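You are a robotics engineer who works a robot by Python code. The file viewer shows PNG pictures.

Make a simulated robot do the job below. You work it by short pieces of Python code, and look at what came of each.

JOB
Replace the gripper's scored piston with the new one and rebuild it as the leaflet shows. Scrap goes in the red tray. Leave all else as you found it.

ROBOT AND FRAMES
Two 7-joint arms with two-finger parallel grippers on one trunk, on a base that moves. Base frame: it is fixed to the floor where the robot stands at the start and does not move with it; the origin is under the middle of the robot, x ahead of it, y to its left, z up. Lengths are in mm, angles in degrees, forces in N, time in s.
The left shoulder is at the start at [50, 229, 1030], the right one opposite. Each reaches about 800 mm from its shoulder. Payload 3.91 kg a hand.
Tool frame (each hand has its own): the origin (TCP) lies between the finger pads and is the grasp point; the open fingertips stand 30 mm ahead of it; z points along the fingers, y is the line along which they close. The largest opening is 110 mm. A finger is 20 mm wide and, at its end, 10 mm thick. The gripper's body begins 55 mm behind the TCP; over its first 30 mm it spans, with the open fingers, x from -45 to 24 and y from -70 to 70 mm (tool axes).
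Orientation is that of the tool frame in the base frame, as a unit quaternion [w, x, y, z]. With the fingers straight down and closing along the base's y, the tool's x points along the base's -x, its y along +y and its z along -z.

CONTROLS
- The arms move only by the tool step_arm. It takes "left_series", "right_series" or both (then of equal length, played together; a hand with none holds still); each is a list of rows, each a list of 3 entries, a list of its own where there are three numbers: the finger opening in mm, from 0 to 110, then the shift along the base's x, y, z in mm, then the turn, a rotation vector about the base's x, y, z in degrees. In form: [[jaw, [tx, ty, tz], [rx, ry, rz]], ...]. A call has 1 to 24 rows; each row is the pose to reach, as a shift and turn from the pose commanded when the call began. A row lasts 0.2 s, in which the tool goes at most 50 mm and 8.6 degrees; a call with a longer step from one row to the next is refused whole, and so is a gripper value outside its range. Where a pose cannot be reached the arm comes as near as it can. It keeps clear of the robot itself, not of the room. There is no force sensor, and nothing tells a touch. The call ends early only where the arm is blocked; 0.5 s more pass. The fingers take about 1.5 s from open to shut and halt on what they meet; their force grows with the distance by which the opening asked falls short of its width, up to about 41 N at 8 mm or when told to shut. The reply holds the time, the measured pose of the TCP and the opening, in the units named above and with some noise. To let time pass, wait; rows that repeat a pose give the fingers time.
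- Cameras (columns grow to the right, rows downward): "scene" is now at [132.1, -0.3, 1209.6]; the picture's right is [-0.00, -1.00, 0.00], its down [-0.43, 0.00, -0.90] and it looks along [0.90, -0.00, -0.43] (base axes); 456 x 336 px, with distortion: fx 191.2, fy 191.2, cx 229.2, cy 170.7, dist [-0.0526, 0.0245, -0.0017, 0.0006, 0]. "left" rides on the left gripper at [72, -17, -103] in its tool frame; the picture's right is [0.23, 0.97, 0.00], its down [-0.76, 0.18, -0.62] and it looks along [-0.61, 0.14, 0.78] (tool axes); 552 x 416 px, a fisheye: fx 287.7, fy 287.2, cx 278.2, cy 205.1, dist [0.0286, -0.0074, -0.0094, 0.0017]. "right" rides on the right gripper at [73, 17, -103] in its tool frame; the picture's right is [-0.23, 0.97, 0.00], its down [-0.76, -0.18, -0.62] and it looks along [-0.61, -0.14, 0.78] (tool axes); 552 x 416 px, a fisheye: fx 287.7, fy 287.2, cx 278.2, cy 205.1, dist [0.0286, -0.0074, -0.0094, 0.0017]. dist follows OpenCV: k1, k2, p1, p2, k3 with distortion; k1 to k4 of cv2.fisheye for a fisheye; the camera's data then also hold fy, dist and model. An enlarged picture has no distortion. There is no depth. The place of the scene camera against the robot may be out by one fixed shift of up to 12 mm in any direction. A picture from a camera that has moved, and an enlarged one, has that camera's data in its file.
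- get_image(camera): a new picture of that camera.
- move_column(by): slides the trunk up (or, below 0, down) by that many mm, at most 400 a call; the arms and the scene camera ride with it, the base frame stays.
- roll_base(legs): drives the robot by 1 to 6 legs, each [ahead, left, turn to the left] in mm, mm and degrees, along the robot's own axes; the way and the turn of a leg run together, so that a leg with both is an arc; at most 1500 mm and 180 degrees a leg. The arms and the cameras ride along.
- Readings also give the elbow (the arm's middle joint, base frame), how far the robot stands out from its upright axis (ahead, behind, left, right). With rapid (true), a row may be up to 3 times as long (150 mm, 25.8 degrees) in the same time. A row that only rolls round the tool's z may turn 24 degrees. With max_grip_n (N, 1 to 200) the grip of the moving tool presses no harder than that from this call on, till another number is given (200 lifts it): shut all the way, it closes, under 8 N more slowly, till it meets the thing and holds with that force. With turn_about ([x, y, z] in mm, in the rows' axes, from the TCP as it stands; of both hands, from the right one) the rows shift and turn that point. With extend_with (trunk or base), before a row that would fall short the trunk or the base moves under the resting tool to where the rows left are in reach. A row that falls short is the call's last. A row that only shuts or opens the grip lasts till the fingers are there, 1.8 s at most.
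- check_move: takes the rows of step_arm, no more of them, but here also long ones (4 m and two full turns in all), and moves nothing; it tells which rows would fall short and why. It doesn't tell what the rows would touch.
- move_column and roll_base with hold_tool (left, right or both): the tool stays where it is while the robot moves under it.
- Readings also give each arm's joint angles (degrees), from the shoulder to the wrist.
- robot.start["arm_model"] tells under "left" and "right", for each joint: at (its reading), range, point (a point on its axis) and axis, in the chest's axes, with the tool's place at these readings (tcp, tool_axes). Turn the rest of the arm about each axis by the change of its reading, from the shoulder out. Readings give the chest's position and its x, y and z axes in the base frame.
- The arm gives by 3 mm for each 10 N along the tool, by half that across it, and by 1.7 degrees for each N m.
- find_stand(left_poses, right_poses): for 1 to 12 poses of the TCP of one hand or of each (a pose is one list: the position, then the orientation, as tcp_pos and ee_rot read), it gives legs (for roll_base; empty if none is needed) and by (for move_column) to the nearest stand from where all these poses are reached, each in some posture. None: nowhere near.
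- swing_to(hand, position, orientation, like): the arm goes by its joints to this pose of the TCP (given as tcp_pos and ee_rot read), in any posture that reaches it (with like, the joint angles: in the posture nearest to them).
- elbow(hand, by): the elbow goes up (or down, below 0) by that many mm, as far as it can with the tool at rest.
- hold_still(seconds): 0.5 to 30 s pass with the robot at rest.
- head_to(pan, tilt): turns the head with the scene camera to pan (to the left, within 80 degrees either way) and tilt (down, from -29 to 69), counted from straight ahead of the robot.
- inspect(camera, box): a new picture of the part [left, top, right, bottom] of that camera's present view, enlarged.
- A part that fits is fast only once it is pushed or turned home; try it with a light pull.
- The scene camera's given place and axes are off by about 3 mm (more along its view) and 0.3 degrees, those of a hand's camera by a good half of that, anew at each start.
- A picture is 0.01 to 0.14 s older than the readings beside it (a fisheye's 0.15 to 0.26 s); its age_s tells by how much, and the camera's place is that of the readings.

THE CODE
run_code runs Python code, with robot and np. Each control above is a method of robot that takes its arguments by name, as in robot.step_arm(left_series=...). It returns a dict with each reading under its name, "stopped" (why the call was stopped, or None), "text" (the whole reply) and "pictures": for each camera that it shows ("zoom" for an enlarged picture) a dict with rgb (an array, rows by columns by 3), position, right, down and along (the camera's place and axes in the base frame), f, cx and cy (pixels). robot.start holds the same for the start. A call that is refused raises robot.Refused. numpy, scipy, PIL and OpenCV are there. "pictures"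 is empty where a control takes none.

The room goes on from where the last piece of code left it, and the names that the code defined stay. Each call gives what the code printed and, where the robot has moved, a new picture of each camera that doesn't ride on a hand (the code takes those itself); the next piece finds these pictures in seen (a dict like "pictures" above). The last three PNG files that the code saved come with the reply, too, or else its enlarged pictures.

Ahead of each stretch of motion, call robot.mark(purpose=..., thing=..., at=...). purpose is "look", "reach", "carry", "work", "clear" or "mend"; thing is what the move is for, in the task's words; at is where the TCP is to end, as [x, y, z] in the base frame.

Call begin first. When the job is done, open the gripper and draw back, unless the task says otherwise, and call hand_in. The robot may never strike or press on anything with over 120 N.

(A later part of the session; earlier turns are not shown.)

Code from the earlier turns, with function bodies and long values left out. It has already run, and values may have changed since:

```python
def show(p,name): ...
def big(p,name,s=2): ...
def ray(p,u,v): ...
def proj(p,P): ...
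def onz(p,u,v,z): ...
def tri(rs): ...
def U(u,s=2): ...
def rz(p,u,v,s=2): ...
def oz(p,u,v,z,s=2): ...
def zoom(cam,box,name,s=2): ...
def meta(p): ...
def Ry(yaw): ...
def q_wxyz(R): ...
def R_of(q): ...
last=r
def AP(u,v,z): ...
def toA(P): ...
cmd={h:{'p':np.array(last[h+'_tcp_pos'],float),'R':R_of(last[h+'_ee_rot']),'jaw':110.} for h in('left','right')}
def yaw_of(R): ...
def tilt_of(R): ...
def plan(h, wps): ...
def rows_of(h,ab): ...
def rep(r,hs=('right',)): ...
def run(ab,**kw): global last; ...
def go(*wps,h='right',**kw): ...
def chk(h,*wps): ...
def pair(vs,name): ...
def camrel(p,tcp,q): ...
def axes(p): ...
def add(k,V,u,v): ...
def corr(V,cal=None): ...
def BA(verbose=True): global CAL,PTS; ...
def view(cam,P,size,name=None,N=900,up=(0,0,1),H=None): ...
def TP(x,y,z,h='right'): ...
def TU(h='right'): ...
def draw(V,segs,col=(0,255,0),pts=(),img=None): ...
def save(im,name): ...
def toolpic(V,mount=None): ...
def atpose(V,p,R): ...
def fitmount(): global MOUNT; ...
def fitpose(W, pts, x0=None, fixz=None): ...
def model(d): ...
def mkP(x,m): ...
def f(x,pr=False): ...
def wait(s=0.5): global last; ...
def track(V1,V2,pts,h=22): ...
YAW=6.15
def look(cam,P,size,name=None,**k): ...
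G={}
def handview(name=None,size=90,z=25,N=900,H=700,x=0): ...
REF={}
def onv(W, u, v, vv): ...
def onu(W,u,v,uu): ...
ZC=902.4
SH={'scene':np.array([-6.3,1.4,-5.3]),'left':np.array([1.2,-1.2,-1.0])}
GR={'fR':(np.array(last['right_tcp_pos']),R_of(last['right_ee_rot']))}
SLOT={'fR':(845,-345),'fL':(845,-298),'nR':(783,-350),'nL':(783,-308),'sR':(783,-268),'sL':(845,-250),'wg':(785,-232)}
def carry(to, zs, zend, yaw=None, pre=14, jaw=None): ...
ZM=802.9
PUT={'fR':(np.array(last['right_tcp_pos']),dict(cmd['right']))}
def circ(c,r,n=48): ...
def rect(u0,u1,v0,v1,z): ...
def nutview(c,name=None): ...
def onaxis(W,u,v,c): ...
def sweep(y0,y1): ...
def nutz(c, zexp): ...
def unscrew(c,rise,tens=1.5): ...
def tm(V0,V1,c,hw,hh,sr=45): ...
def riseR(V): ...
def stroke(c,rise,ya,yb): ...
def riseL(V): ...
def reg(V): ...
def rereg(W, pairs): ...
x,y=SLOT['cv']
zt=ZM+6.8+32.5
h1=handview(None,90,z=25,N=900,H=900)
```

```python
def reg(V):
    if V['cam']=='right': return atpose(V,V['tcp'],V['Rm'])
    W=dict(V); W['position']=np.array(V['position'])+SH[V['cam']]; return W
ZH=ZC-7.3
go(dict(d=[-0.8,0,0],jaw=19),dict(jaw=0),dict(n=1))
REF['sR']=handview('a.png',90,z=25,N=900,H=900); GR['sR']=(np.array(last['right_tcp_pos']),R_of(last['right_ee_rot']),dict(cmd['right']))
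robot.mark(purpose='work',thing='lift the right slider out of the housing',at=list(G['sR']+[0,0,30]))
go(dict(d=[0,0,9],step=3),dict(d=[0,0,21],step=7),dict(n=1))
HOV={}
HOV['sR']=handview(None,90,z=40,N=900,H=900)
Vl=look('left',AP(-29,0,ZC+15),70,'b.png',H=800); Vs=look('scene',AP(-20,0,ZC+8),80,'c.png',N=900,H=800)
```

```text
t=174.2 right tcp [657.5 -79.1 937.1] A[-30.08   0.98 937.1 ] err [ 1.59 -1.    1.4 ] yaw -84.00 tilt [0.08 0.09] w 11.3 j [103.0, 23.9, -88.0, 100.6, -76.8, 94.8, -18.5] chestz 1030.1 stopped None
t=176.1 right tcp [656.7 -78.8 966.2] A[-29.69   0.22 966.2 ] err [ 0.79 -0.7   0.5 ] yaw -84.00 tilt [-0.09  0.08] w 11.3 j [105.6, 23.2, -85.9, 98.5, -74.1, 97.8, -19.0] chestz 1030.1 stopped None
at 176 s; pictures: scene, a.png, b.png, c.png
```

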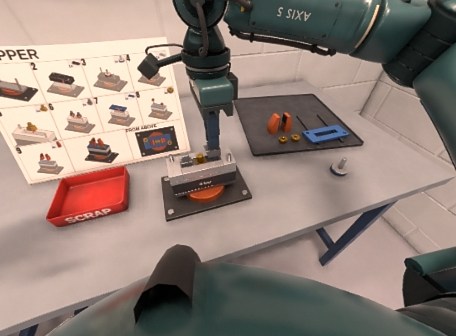

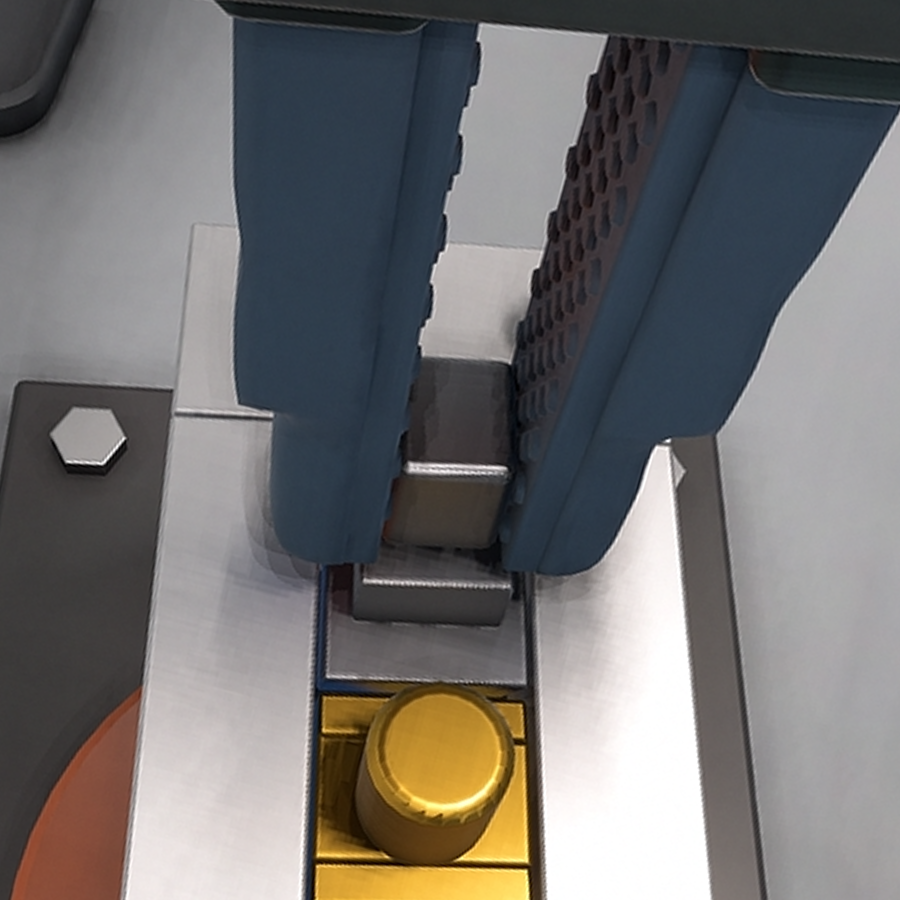

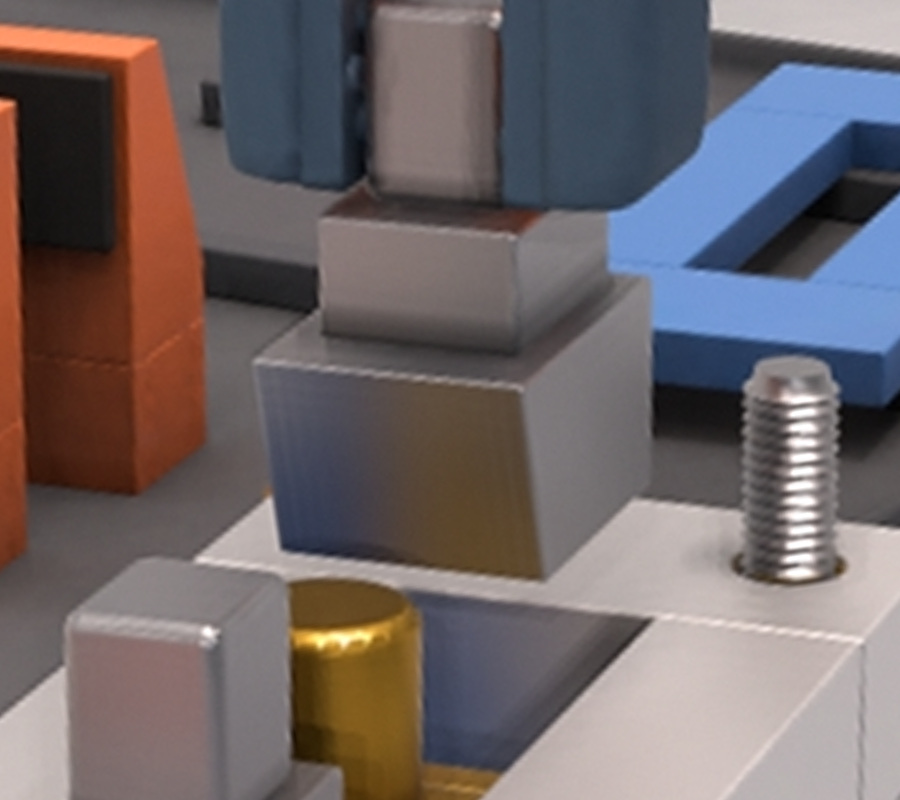

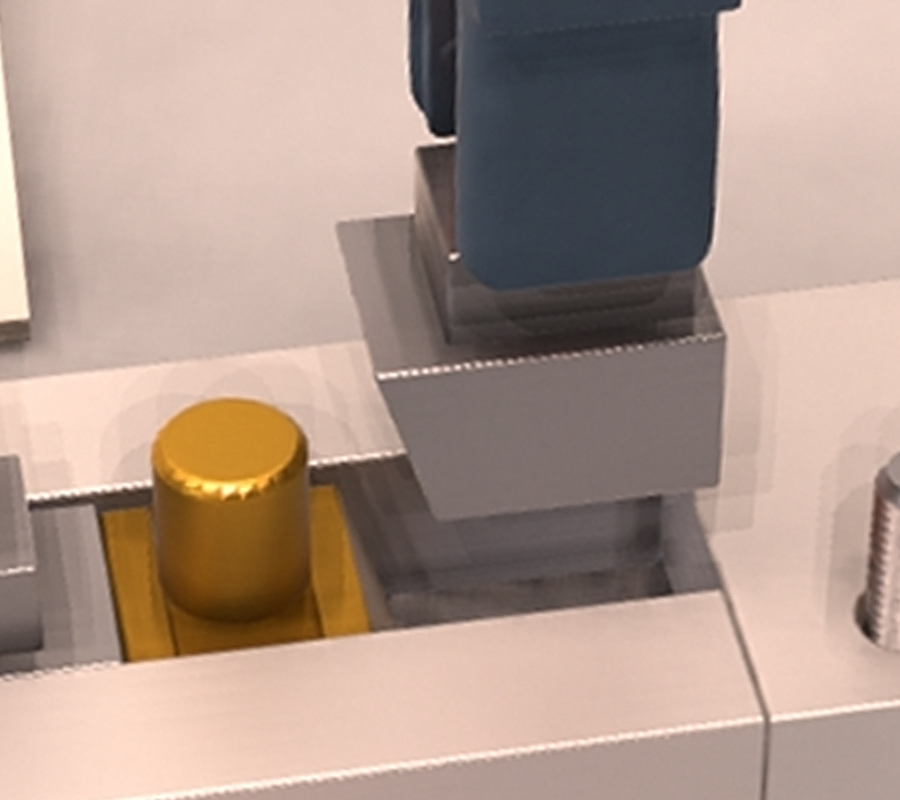

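```python
Wl=rereg(Vl,[(AP(-41.8,-28.8,ZH),(861,641))]); Ws=rereg(Vs,[(AP(-41.8,-28.8,ZH),(766,716))])
for k,a,b in(('bot in',(543,579),(438,520)),('bot out',(650,481),(718,484)),('top in',(522,385),(378,377)),('top out',(650,279),(723,336)),('mid',(516,236),(452,258)),('slot corner',(651,618),(721,591))):
    X,e=tri([ray(Wl,*a),ray(Ws,*b)]); print(k,toA(X),X[2]-ZC,e)
print(onu(Wl,281,549,-17),onu(Wl,255,360,-11.5))
```

```text
bot in [-16.   -11.15 906.72] 4.32122974599713 [0.15, 0.15]
bot out [-41.08 -11.25 906.75] 4.354846983863467 [0.1, 0.1]
top in [-10.85 -11.18 923.77] 21.372250632067676 [0.11, 0.11]
top out [-40.88 -11.14 923.58] 21.177420583709022 [0.09, 0.09]
mid [-17.79  -8.15 933.15] 30.754094676068007 [0.01, 0.01]
slot corner [-41.74 -11.51 894.62] -7.7751436836929315 [0.31, 0.31]
[-17.    10.7  906.27] [-11.5   10.47 923.25]
at 176 s; pictures: none, as the robot has not moved
```

```python
SLOT['sR']=(783,-272); x,y=SLOT['sR']; zt=ZM+59.2
robot.mark(purpose='carry',thing='right slider to the mat',at=[x,y,zt])
go(dict(d=[0,0,14]),dict(p=[675,-100,990]),dict(p=[745,-205,960]),dict(p=[x-5,y+10,910]),dict(p=[x,y,885]),dict(p=[x,y,zt+6],step=12),dict(p=[x,y,zt-0.6],step=2.5),dict(n=1))
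h1=handview('a.png',90,z=40,N=900,H=900); Vs=look('scene',[x,y,820],80,'c.png',H=700)
```

```text
t=179.1 right tcp [ 782.7 -272.1  864.5] A[-235.38  104.79  864.5 ] err [-0.3 -0.1  3. ] yaw -84.00 tilt [0.08 0.09] w 11.3 j [94.3, 40.4, -92.0, 79.2, -86.8, 91.3, -57.2] chestz 1029.7 stopped None
at 179 s; pictures: scene, a.png, c.png
```

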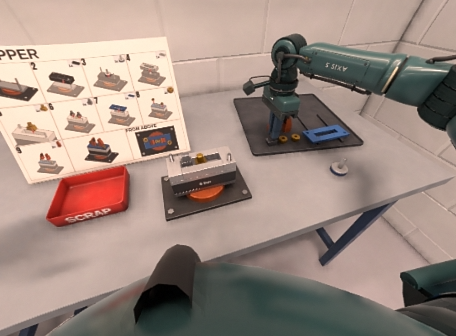

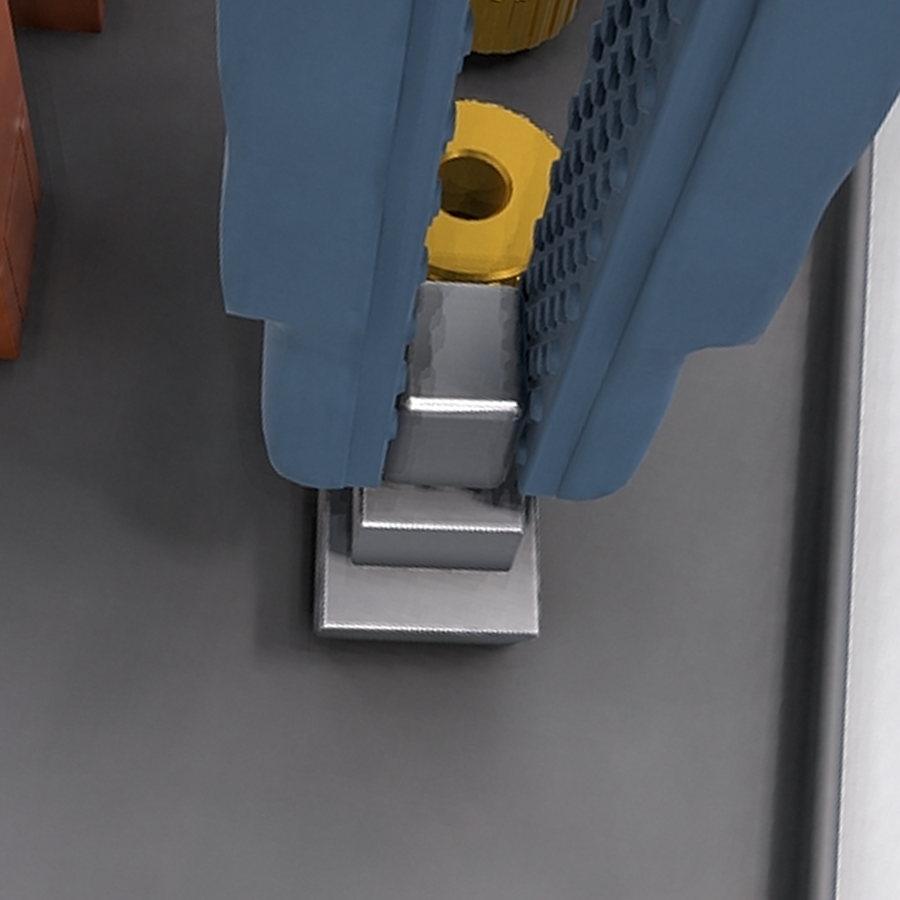

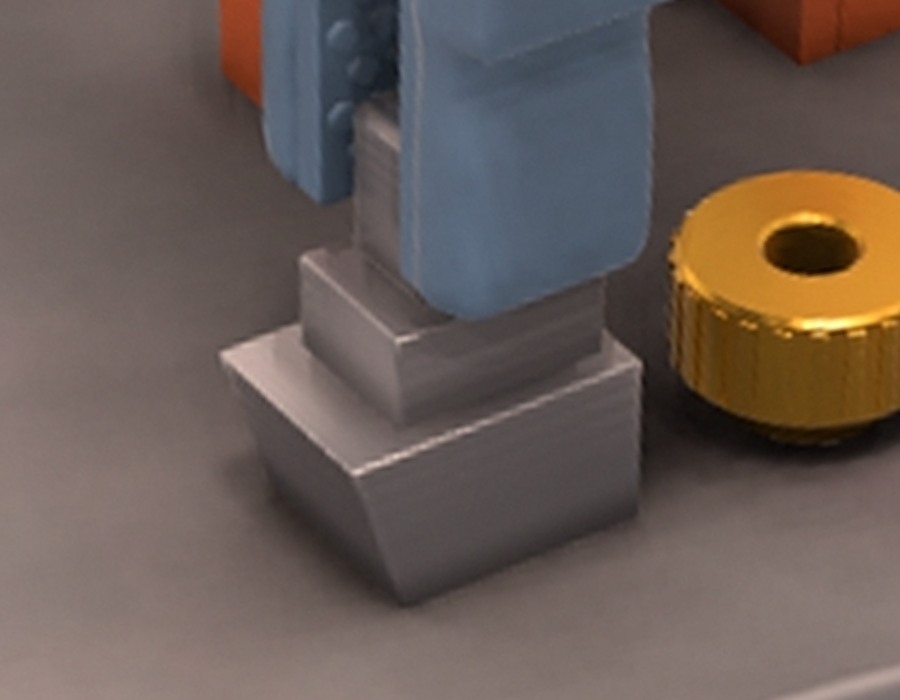

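```python
ZM=803.6
PUT['sR']=(np.array(last['right_tcp_pos']),dict(cmd['right']))
robot.mark(purpose='clear',thing='right slider',at=[x,y,890])
go(dict(jaw=24,d=[0,0,1.5]),dict(n=1),dict(p=[x,y,890]))
G['sL']=AP(29,0,ZC+33.3)
robot.mark(purpose='reach',thing='left slider',at=list(G['sL']))
go(dict(p=[x-15,y+28,930]),dict(p=[690,-100,982]),dict(p=G['sL']+[3,-10,42]),dict(p=G['sL']+[0,0,22]),dict(p=G['sL']+[0,0,5]),dict(p=G['sL']),dict(n=2))
h1=handview(None,90,z=25,N=900,H=900)
save(draw(h1,[rect(-70,70,-28.8,28.8,ZH),rect(-41.8,41.8,-11.7,11.7,ZH),rect(22,36,-6,6,ZC+17),rect(18,40,-8,8,ZC+1.25),circ(AP(0,0,ZC+6),6.5)]),'a.png')
Vs=look('scene',[x,y,820],80,'c.png',H=700)
```

```text
t=180.2 right tcp [ 782.  -272.5  890.9] A[-235.7   104.05  890.9 ] err [-1.  -0.5  0.9] yaw -84.00 tilt [ 0.01 -0.16] w 24.3 j [96.6, 40.2, -91.0, 78.8, -85.7, 94.2, -57.3] chestz 1028.5 stopped None
t=183.0 right tcp [650.8 -20.7 934.6] A[ 28.7    0.58 934.6 ] err [ 0.61 -0.23 -1.1 ] yaw -84.00 tilt [ 0.01 -0.16] w 24.3 j [102.5, 13.8, -87.3, 94.6, -77.4, 94.7, -14.3] chestz 1029.8 stopped None
at 183 s; pictures: scene, a.png, c.png
```

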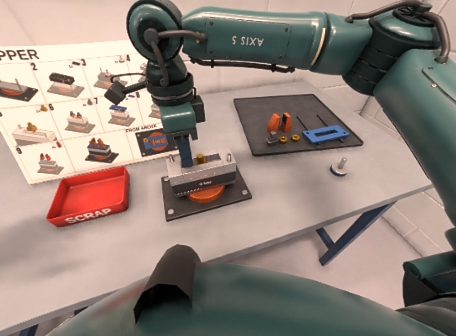

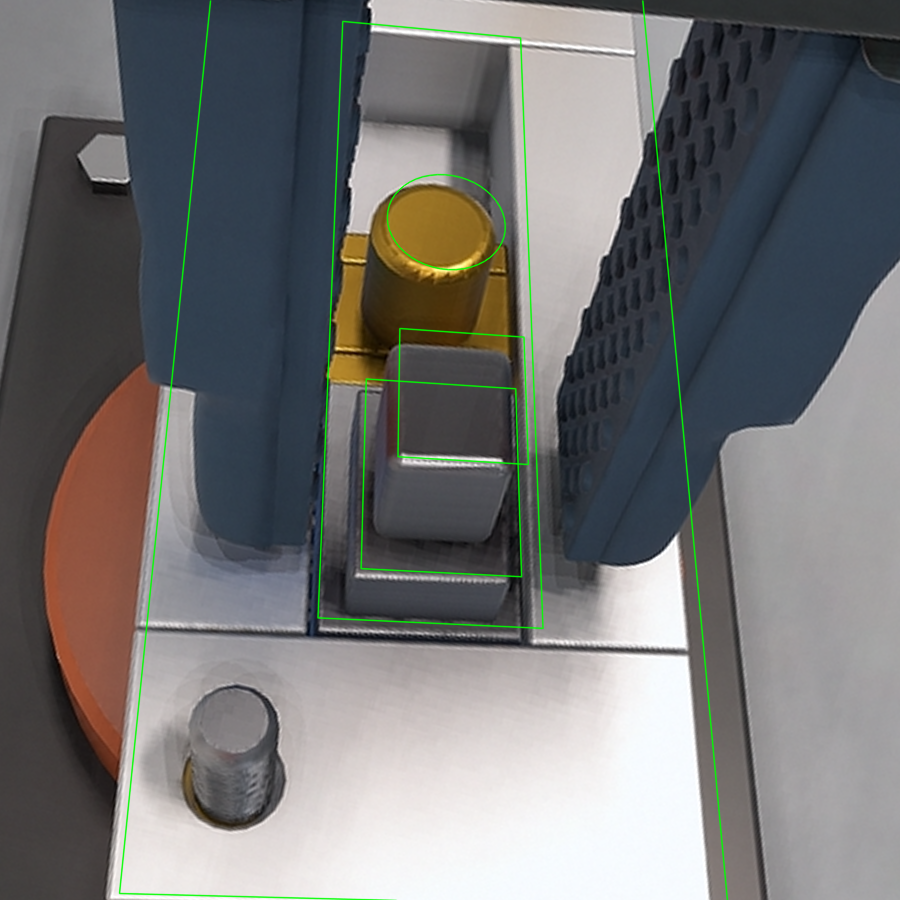

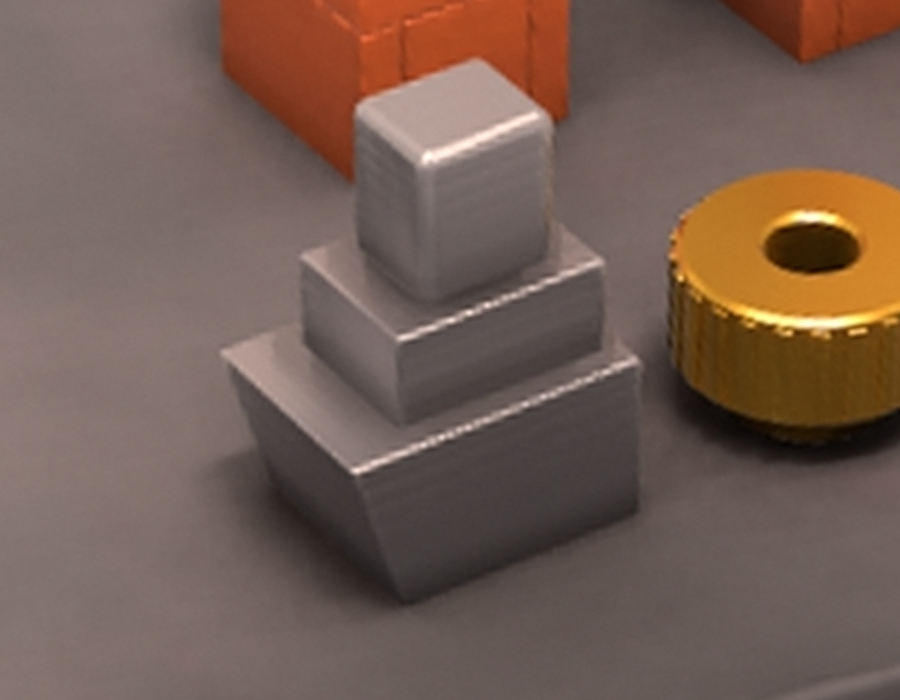

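```python
def locate(W,pts,fixz=None,pr=True):
    # pts: ((u,v,h above ZC),(px,py)); returns the TCP in the assembly's frame and the hand's yaw error
    x,res=fitpose(W,[(m,np.array(uv,float)) for m,uv in pts],fixz=fixz)
    a=np.radians(x[3]); d=W['tcp']-x[:3]
    T=np.array([-d[0]*np.sin(a)+d[1]*np.cos(a),d[0]*np.cos(a)+d[1]*np.sin(a),d[2]]); dy=yaw_of(W['Rm'])+90-x[3]
    if pr: print('TCP in assembly',T,'yaw off %.2f'%dy,'cmd',toA(W['cmd']['p'])-[0,0,ZC],'res',np.round(res[:-1],1))
    return T,dy
locate(h1,[((41.8,28.8,-7.3),(136,629)),((41.8,-28.8,-7.3),(689,652)),((-41.8,-28.8,-7.3),(636,53)),((58.15,18.04,9.5),(233,720)),((0,0,6.07),(435,226)),((-41.8,-11.7,-7.3),(511,46)),((41.8,-11.7,-7.3),(529,645)),((41.8,11.7,-7.3),(308,635))])
go(dict(jaw=0),dict(n=1))
REF['sL']=handview('a.png',90,z=25,N=900,H=900); GR['sL']=(np.array(last['right_tcp_pos']),R_of(last['right_ee_rot']),dict(cmd['right']))
robot.mark(purpose='work',thing='lift the left slider out of the housing',at=list(G['sL']+[0,0,30]))
go(dict(d=[0,0,9],step=3),dict(d=[0,0,21],step=7))
Vs=look('scene',AP(20,0,ZC+8),80,'c.png',N=900,H=800)
```

```text
TCP in assembly [27.03 -0.69 31.99] yaw off -0.29 cmd [29.  -0.  33.3] res [-0.2 -0.5  0.4 -0.4  0.2  0.4 -0.   0.9 -0.1  0.5 -0.2 -0.2  0.3 -0.4
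 -0.3 -0.4]
t=184.2 right tcp [650.8 -20.7 934.9] A[ 28.7    0.58 934.9 ] err [ 0.61 -0.23 -0.8 ] yaw -84.00 tilt [ 0.01 -0.16] w 11.3 j [102.5, 13.8, -87.3, 94.6, -77.4, 94.7, -14.3] chestz 1029.8 stopped None
t=185.7 right tcp [649.4 -21.6 966.5] A[ 27.96  -0.91 966.5 ] err [-0.79 -1.13  0.8 ] yaw -84.00 tilt [ 0.01 -0.16] w 11.3 j [105.1, 13.1, -85.1, 92.4, -74.9, 97.6, -15.1] chestz 1029.8 stopped None
at 186 s; pictures: scene, a.png, c.png
```

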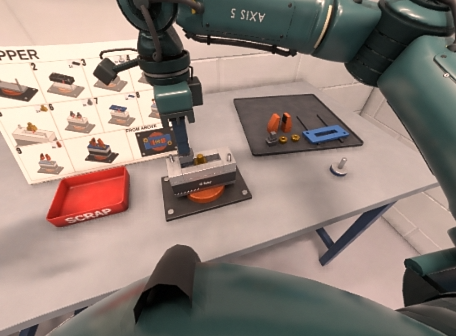

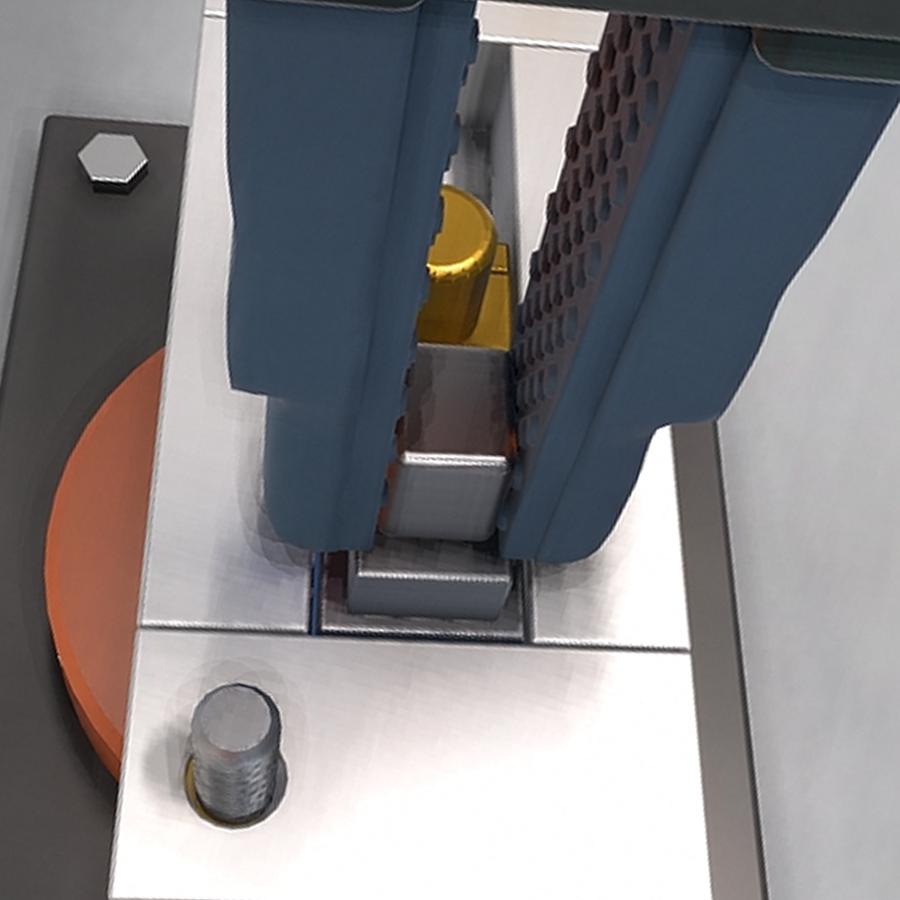

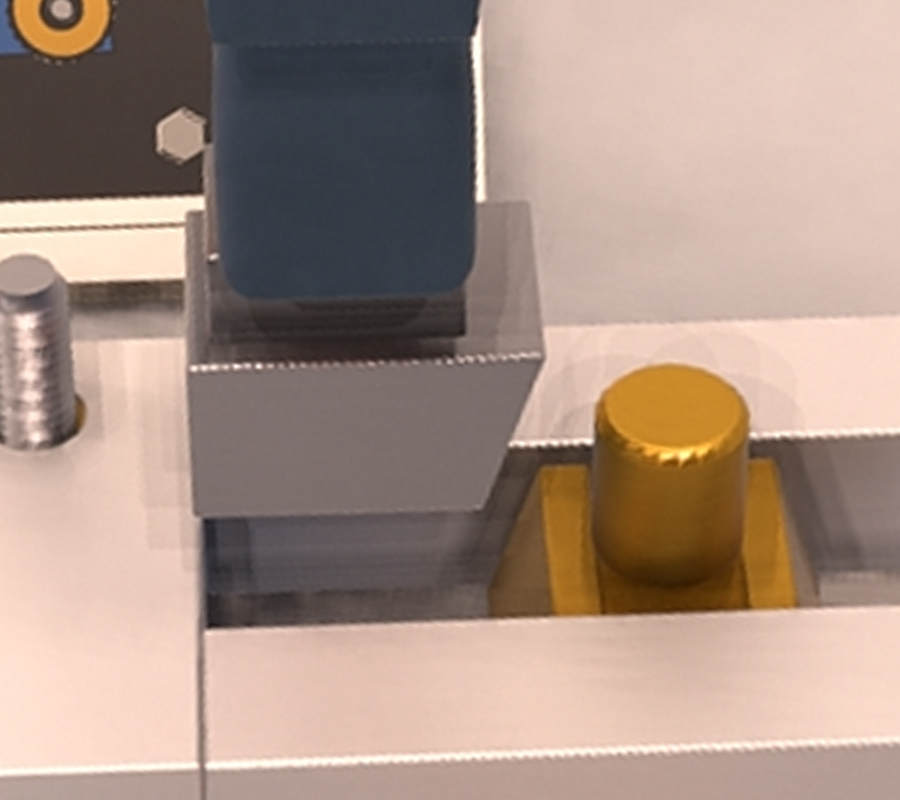

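```python
x,y=SLOT['sL']; zt=ZM+59.2
robot.mark(purpose='carry',thing='left slider to the mat',at=[x,y,zt])
go(dict(d=[0,0,14]),dict(p=[672,-38,992]),dict(p=[785,-170,965]),dict(p=[x-8,y+12,912]),dict(p=[x,y,885]),dict(p=[x,y,zt+6],step=12),dict(p=[x,y,zt-0.8],step=2.5),dict(n=1))
h1=handview('a.png',90,z=40,N=900,H=900); Vs=look('scene',[x,y,820],80,'c.png',H=700)
Wv=look('left',AP(0,0,ZH),60,'b.png',H=700)
```

```text
t=189.6 right tcp [ 844.8 -250.7  862.7] A[-220.76  168.82  862.7 ] err [-0.2 -0.7  0.7] yaw -84.00 tilt [ 0.01 -0.16] w 11.3 j [93.3, 26.8, -91.8, 56.5, -87.4, 91.4, -66.3] chestz 1028.9 stopped None
at 190 s; pictures: scene, a.png, c.png, b.png
```

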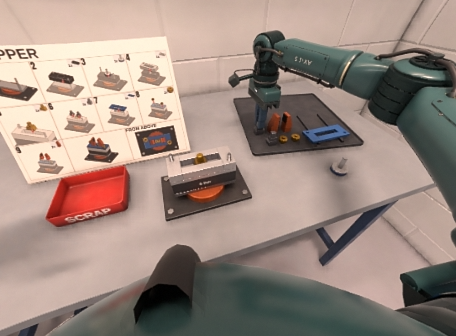

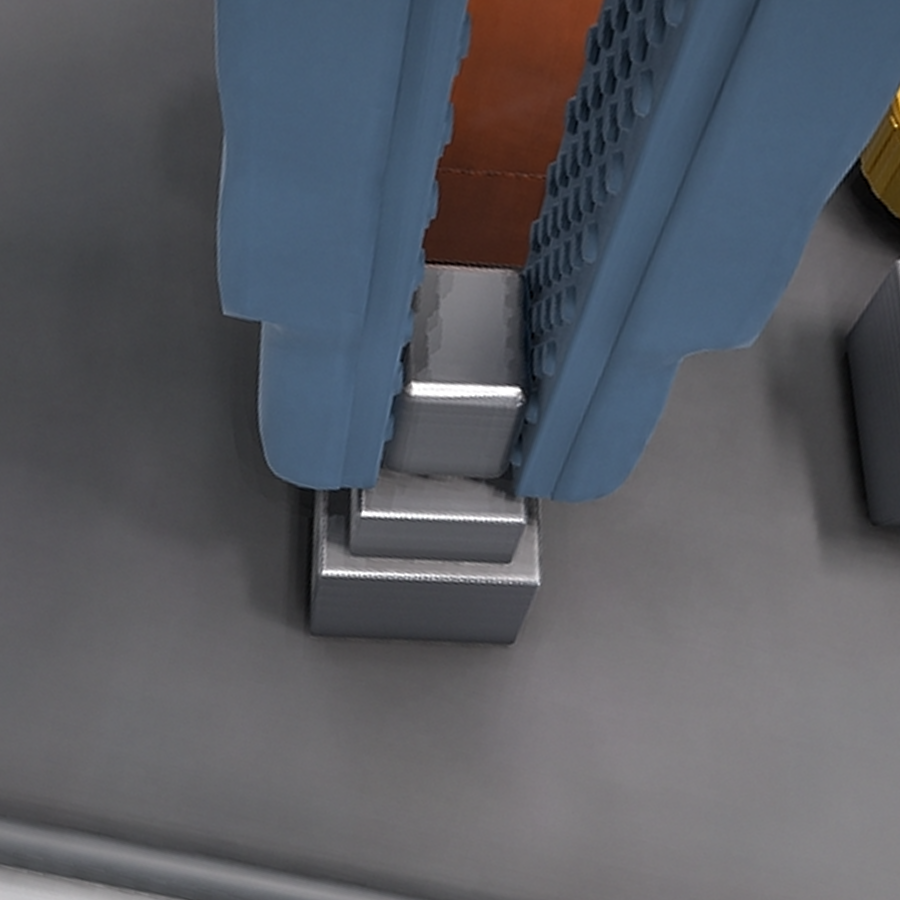

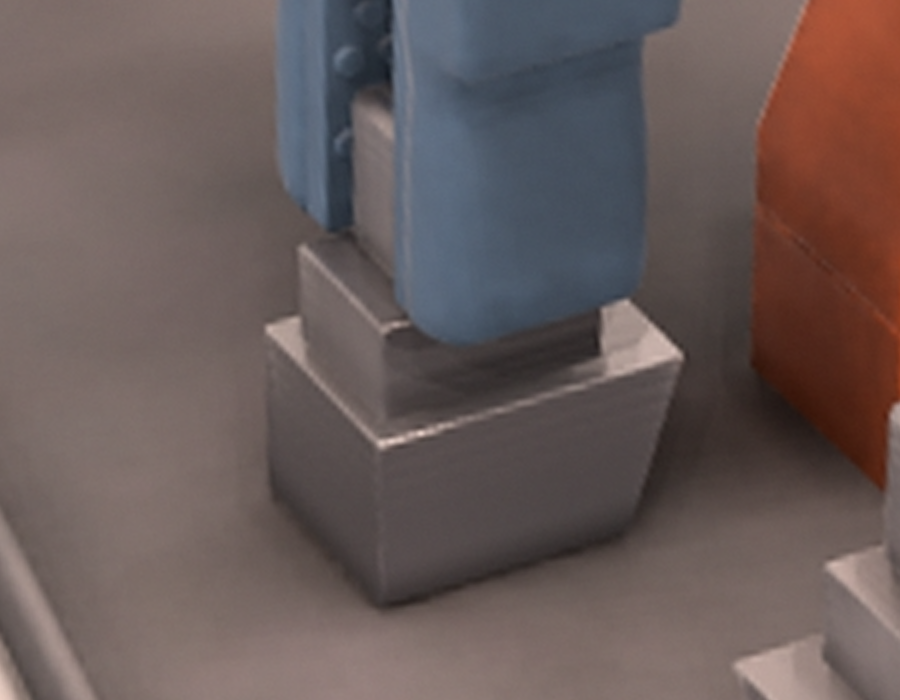

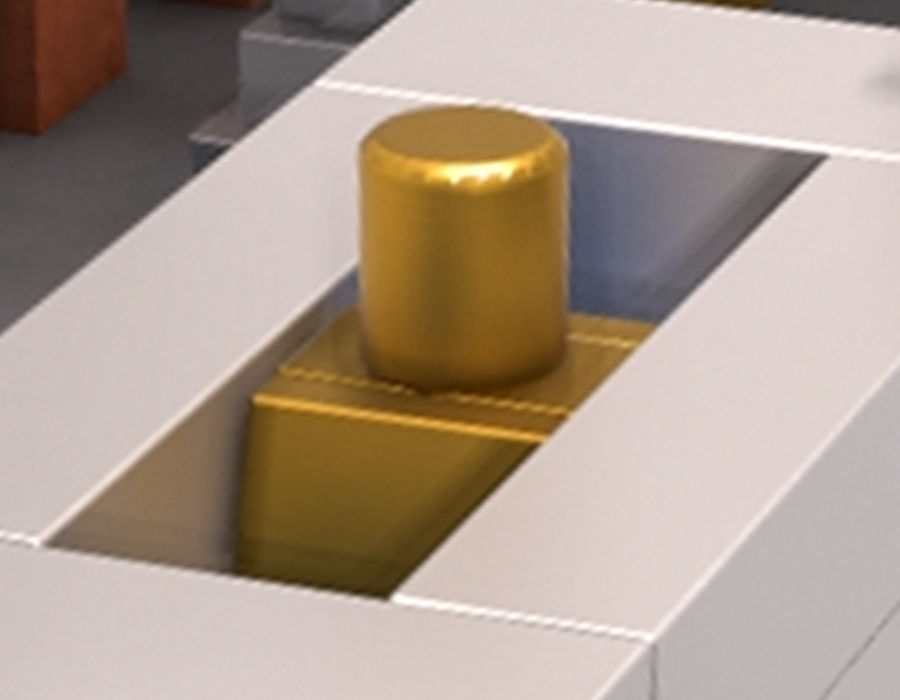

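```python
go(dict(d=[0,0,-1.5]),dict(n=1))
PUT['sL']=(np.array(last['right_tcp_pos']),dict(cmd['right']))
robot.mark(purpose='clear',thing='left slider',at=[x,y,890])
go(dict(jaw=25),dict(n=1),dict(p=[x,y,890]))
G['wg']=AP(0.5,0.3,ZC+25)
robot.mark(purpose='reach',thing='brass wedge',at=list(G['wg']))
go(dict(p=[x-25,y+25,930]),dict(p=[700,-95,972]),dict(p=G['wg']+[8,-8,42]),dict(p=G['wg']+[0,0,22]),dict(p=G['wg']+[0,0,5]),dict(p=G['wg']),dict(n=2))
h1=handview(None,100,z=28,N=900,H=900)
save(draw(h1,[rect(-70,70,-28.8,28.8,ZH),rect(-41.8,41.8,-11.7,11.7,ZH),circ(AP(0,0,ZC+6),6.5)]),'a.png')
Vs=look('scene',[x,y,820],80,'c.png',H=700); Wv=look('left',AP(0,0,ZH),60,'b.png',H=700)
```

```text
t=190.3 right tcp [ 844.8 -250.6  862.2] A[-220.66  168.83  862.2 ] err [-0.2 -0.6  1.7] yaw -84.00 tilt [ 0.01 -0.16] w 11.3 j [93.2, 26.8, -91.8, 56.4, -87.5, 91.3, -66.3] chestz 1028.9 stopped None
t=191.7 right tcp [ 844.3 -248.7  891.3] A[-218.71  168.54  891.3 ] err [-0.7  1.3  1.3] yaw -84.00 tilt [ 0.01 -0.16] w 25.2 j [95.8, 26.4, -91.0, 55.9, -86.6, 94.3, -66.4] chestz 1028.9 stopped None
t=194.6 right tcp [651.7 -48.2 927.5] A[  1.27  -1.47 927.5 ] err [-1.84  0.57  0.1 ] yaw -84.00 tilt [ 0.01 -0.16] w 25.2 j [101.6, 18.6, -87.5, 98.2, -78.2, 94.6, -15.7] chestz 1029.2 stopped None
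at 195 s; pictures: scene, a.png, c.png, b.png
```

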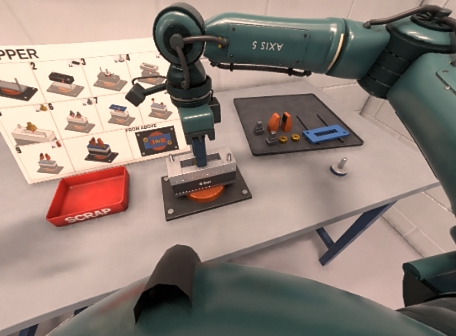

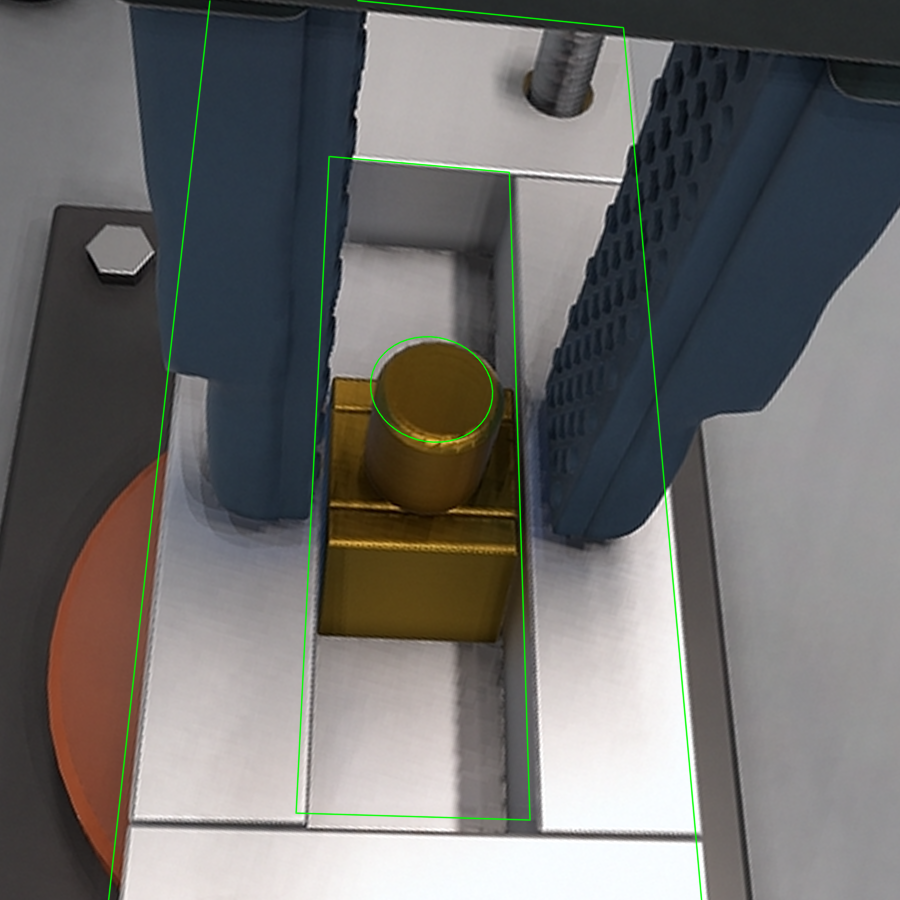

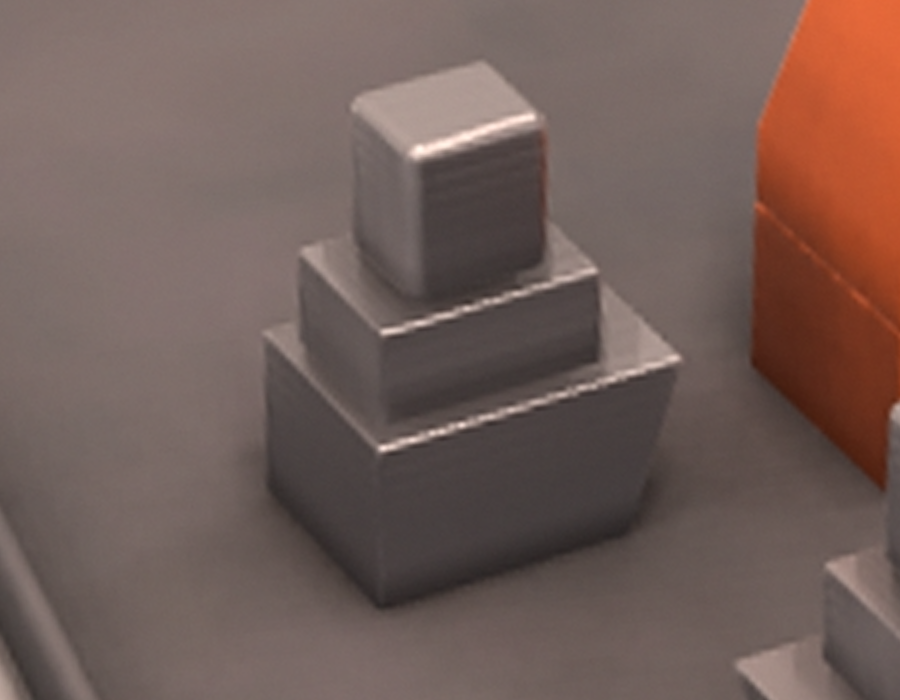

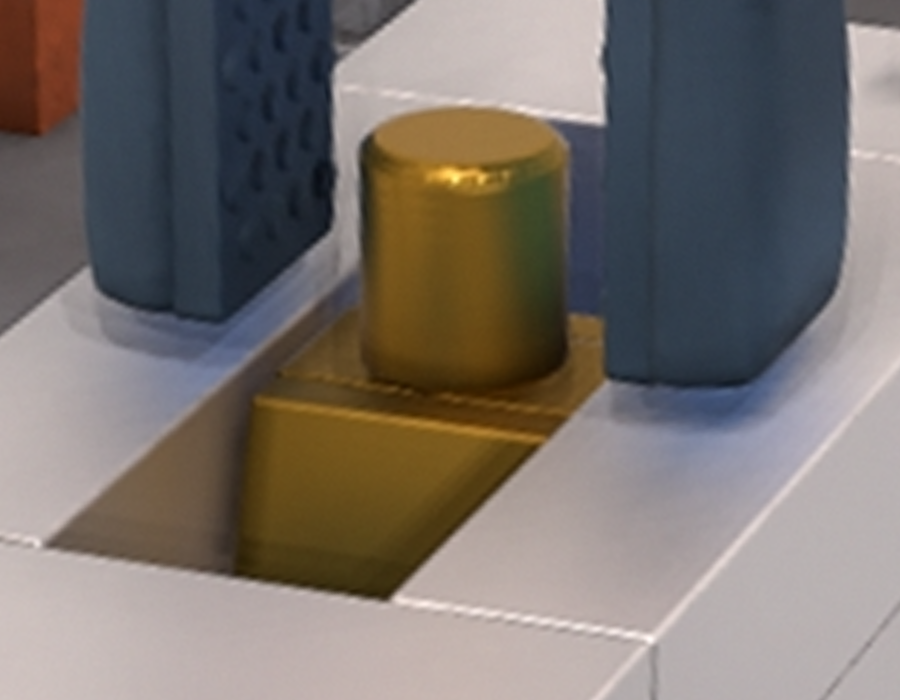

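```python
T,dy=locate(h1,[((41.8,28.8,-7.3),(130,821)),((41.8,-28.8,-7.3),(701,837)),((-41.8,-11.7,-7.3),(514,176)),((41.8,-11.7,-7.3),(539,832)),((41.8,11.7,-7.3),(305,826)),((0,0,6.07),(438,391)),((-58.15,-18.04,-7.3),(558,94))])
def dA(du,dv,dz=0): return AP(du,dv,dz)-AP(0,0,0)
go(dict(d=dA(0,-np.clip(T[1],-1,1)),jaw=20),dict(jaw=0),dict(n=1))
REF['wg']=handview('a.png',100,z=28,N=900,H=900); GR['wg']=(np.array(last['right_tcp_pos']),R_of(last['right_ee_rot']),dict(cmd['right']))
robot.mark(purpose='work',thing='draw the wedge off the piston rod',at=list(G['wg']+[0,0,30]))
go(dict(d=[0,0,9],step=3),dict(d=[0,0,21],step=7),dict(n=1))
HOV['wg']=handview(None,100,z=45,N=900,H=900)
Vl=look('left',AP(0,0,ZC+10),70,'b.png',H=800); Vs=look('scene',AP(0,0,ZC+3),100,'c.png',N=1000,H=800)
```

```text
TCP in assembly [ 0.18 -0.61 25.28] yaw off -0.23 cmd [ 0.5  0.3 25. ] res [-0.3 -0.1  0.3 -0.2  0.1  0.5 -0.1 -0.1 -0.1 -0.1  0.1  0.7 -0.1 -0.6]
t=196.0 right tcp [652.4 -50.  928.2] A[ -0.6   -0.97 928.2 ] err [-1.76 -1.3   0.8 ] yaw -84.00 tilt [ 0.01 -0.16] w 12.9 j [101.6, 18.7, -87.6, 98.0, -78.3, 94.6, -15.9] chestz 1029.2 stopped None
t=197.7 right tcp [654.  -48.4 957.5] A[  0.82   0.79 957.5 ] err [-0.16  0.3   0.1 ] yaw -84.00 tilt [ 0.01 -0.16] w 12.9 j [105.2, 18.2, -86.5, 96.0, -74.7, 96.6, -16.9] chestz 1028.7 stopped None
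at 198 s; pictures: scene, a.png, b.png, c.png
```

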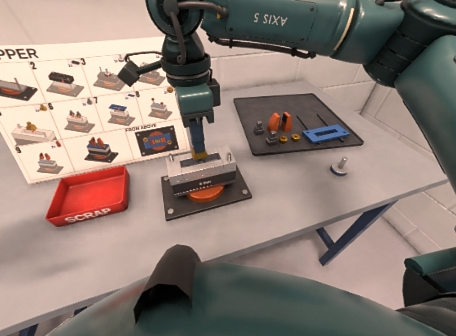

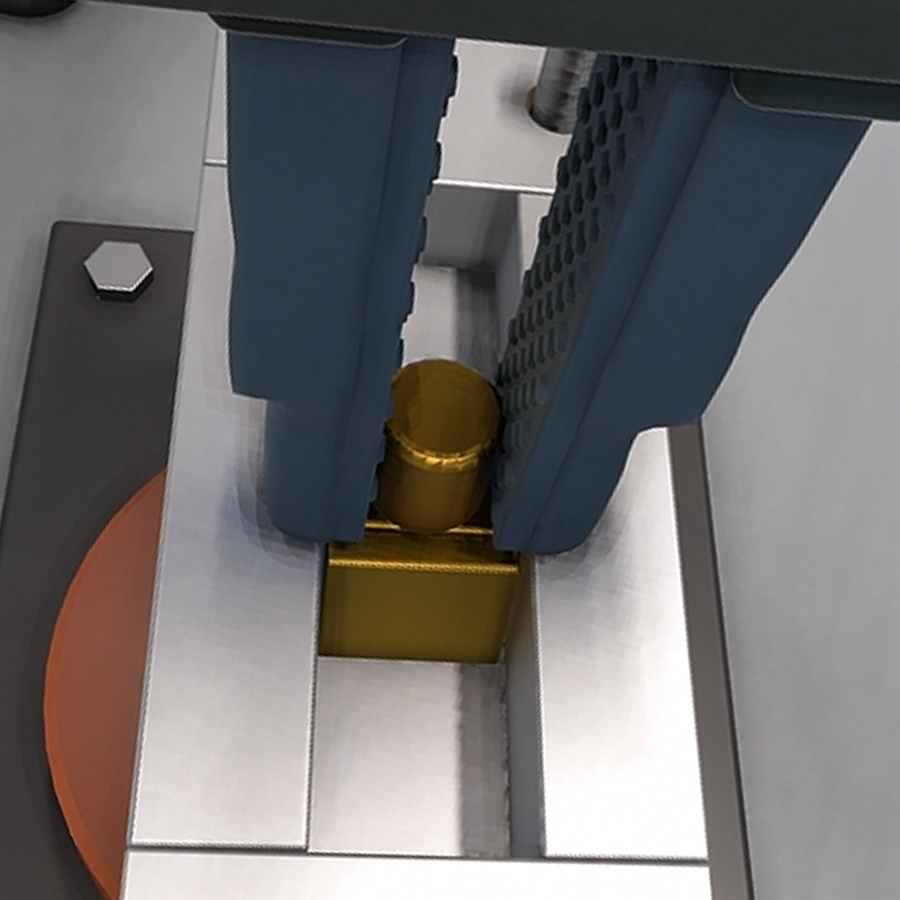

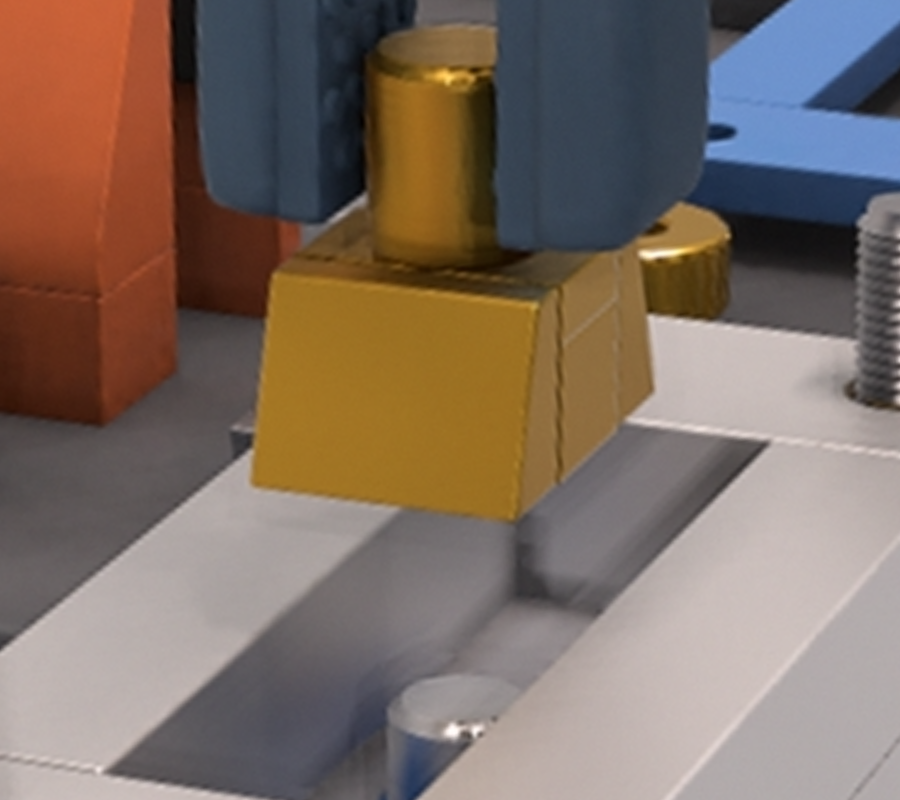

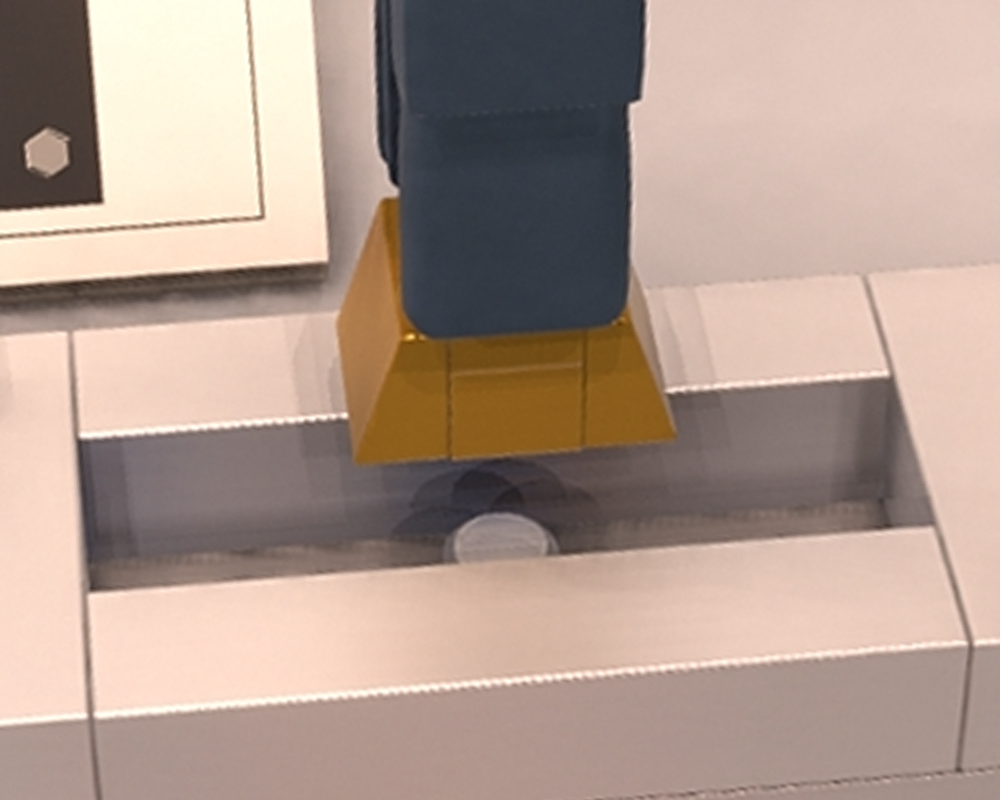

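```python
Wl=rereg(Vl,[(AP(-41.8,-11.7,ZH),(770,441)),(AP(41.8,11.7,ZH),(105,772))]); Ws=rereg(Vs,[(AP(-41.8,-28.8,ZH),(970,643)),(AP(41.8,-28.8,ZH),(93,717))])
for k,a,b in(('bot L',(517,521),(356,465)),('bot R',(654,392),(677,439)),('rod',(458,699),(499,538))):
    X,e=tri([ray(Wl,*a),ray(Ws,*b)]); print(k,toA(X),X[2]-ZC,e)
Ms=look('scene',[790,-250,805],170,None,N=1100,H=800)
def rect2(c,hu,hv,z,yaw=YAW):
    a=np.radians(yaw); return [np.array([c[0]+v*np.cos(a)-u*np.sin(a),c[1]+v*np.sin(a)+u*np.cos(a),z]) for u,v in((-hu,-hv),(hu,-hv),(hu,hv),(-hu,hv),(-hu,-hv))]
save(draw(Ms,[rect2((780,-232),15.5,11,ZM),rect2((783,-269),12.5,11,ZM)]),'a.png')
```

```text
bot L [ 15.44 -10.54 908.24] 5.841990729119061 [0.06, 0.06]
bot R [-16.15 -10.19 908.03] 5.632776914399756 [0.02, 0.02]
rod [  0.2    0.38 886.45] -15.951012210464114 [0.27, 0.27]
at 198 s; pictures: a.png
```

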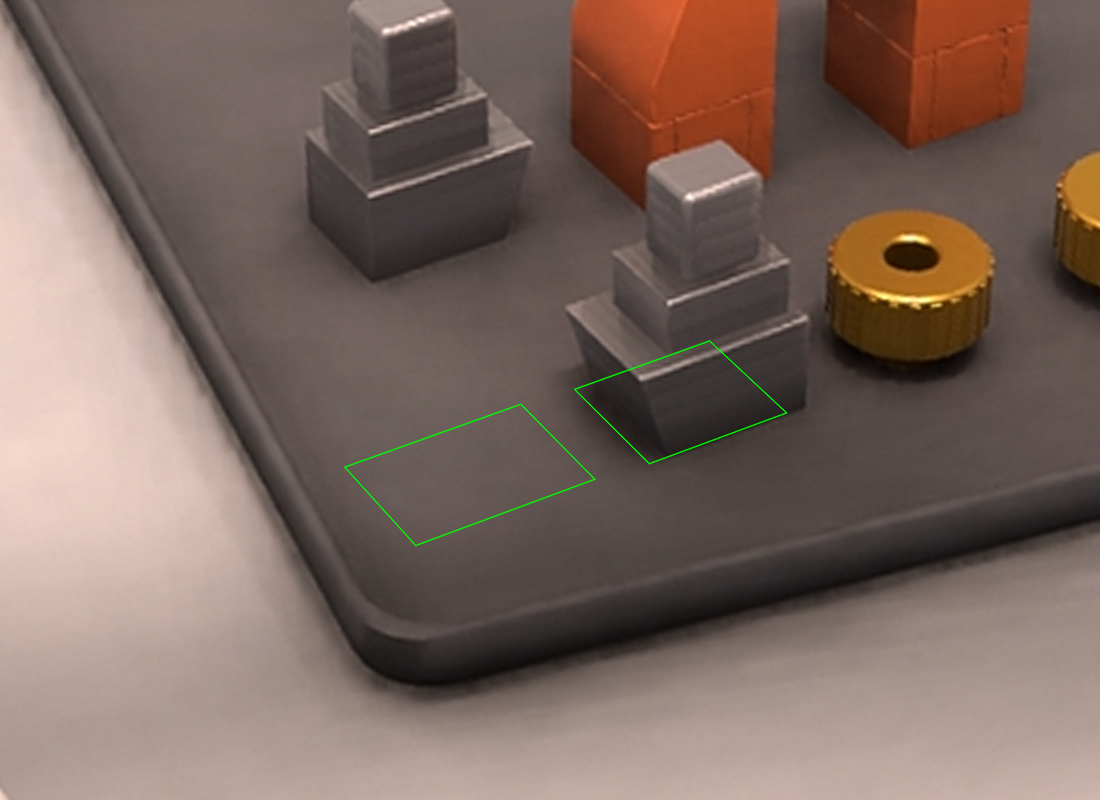

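```python
SLOT['wg']=(780,-232); x,y=SLOT['wg']; zt=ZM+49.4
robot.mark(purpose='carry',thing='wedge to the mat',at=[x,y,zt])
go(dict(d=[0,0,14]),dict(p=[675,-68,980]),dict(p=[748,-180,950]),dict(p=[x-4,y+8,905]),dict(p=[x,y,880]),dict(p=[x,y,zt+6],step=12),dict(p=[x,y,zt-1.0],step=2.5),dict(n=1))
h1=handview('a.png',100,z=35,N=900,H=900); Vs=look('scene',[x,y,820],80,'c.png',H=700)
Cs=look('scene',AP(0,0,ZH-10),170,'b.png',N=1200,H=700)
```

```text
t=200.7 right tcp [ 778.6 -231.7  853.6] A[-194.77  105.04  853.6 ] err [-1.4  0.3  1.6] yaw -84.00 tilt [ 0.17 -0.15] w 12.9 j [93.0, 36.3, -92.3, 80.6, -87.7, 89.8, -51.7] chestz 1030.3 stopped None
at 201 s; pictures: scene, a.png, c.png, b.png
```

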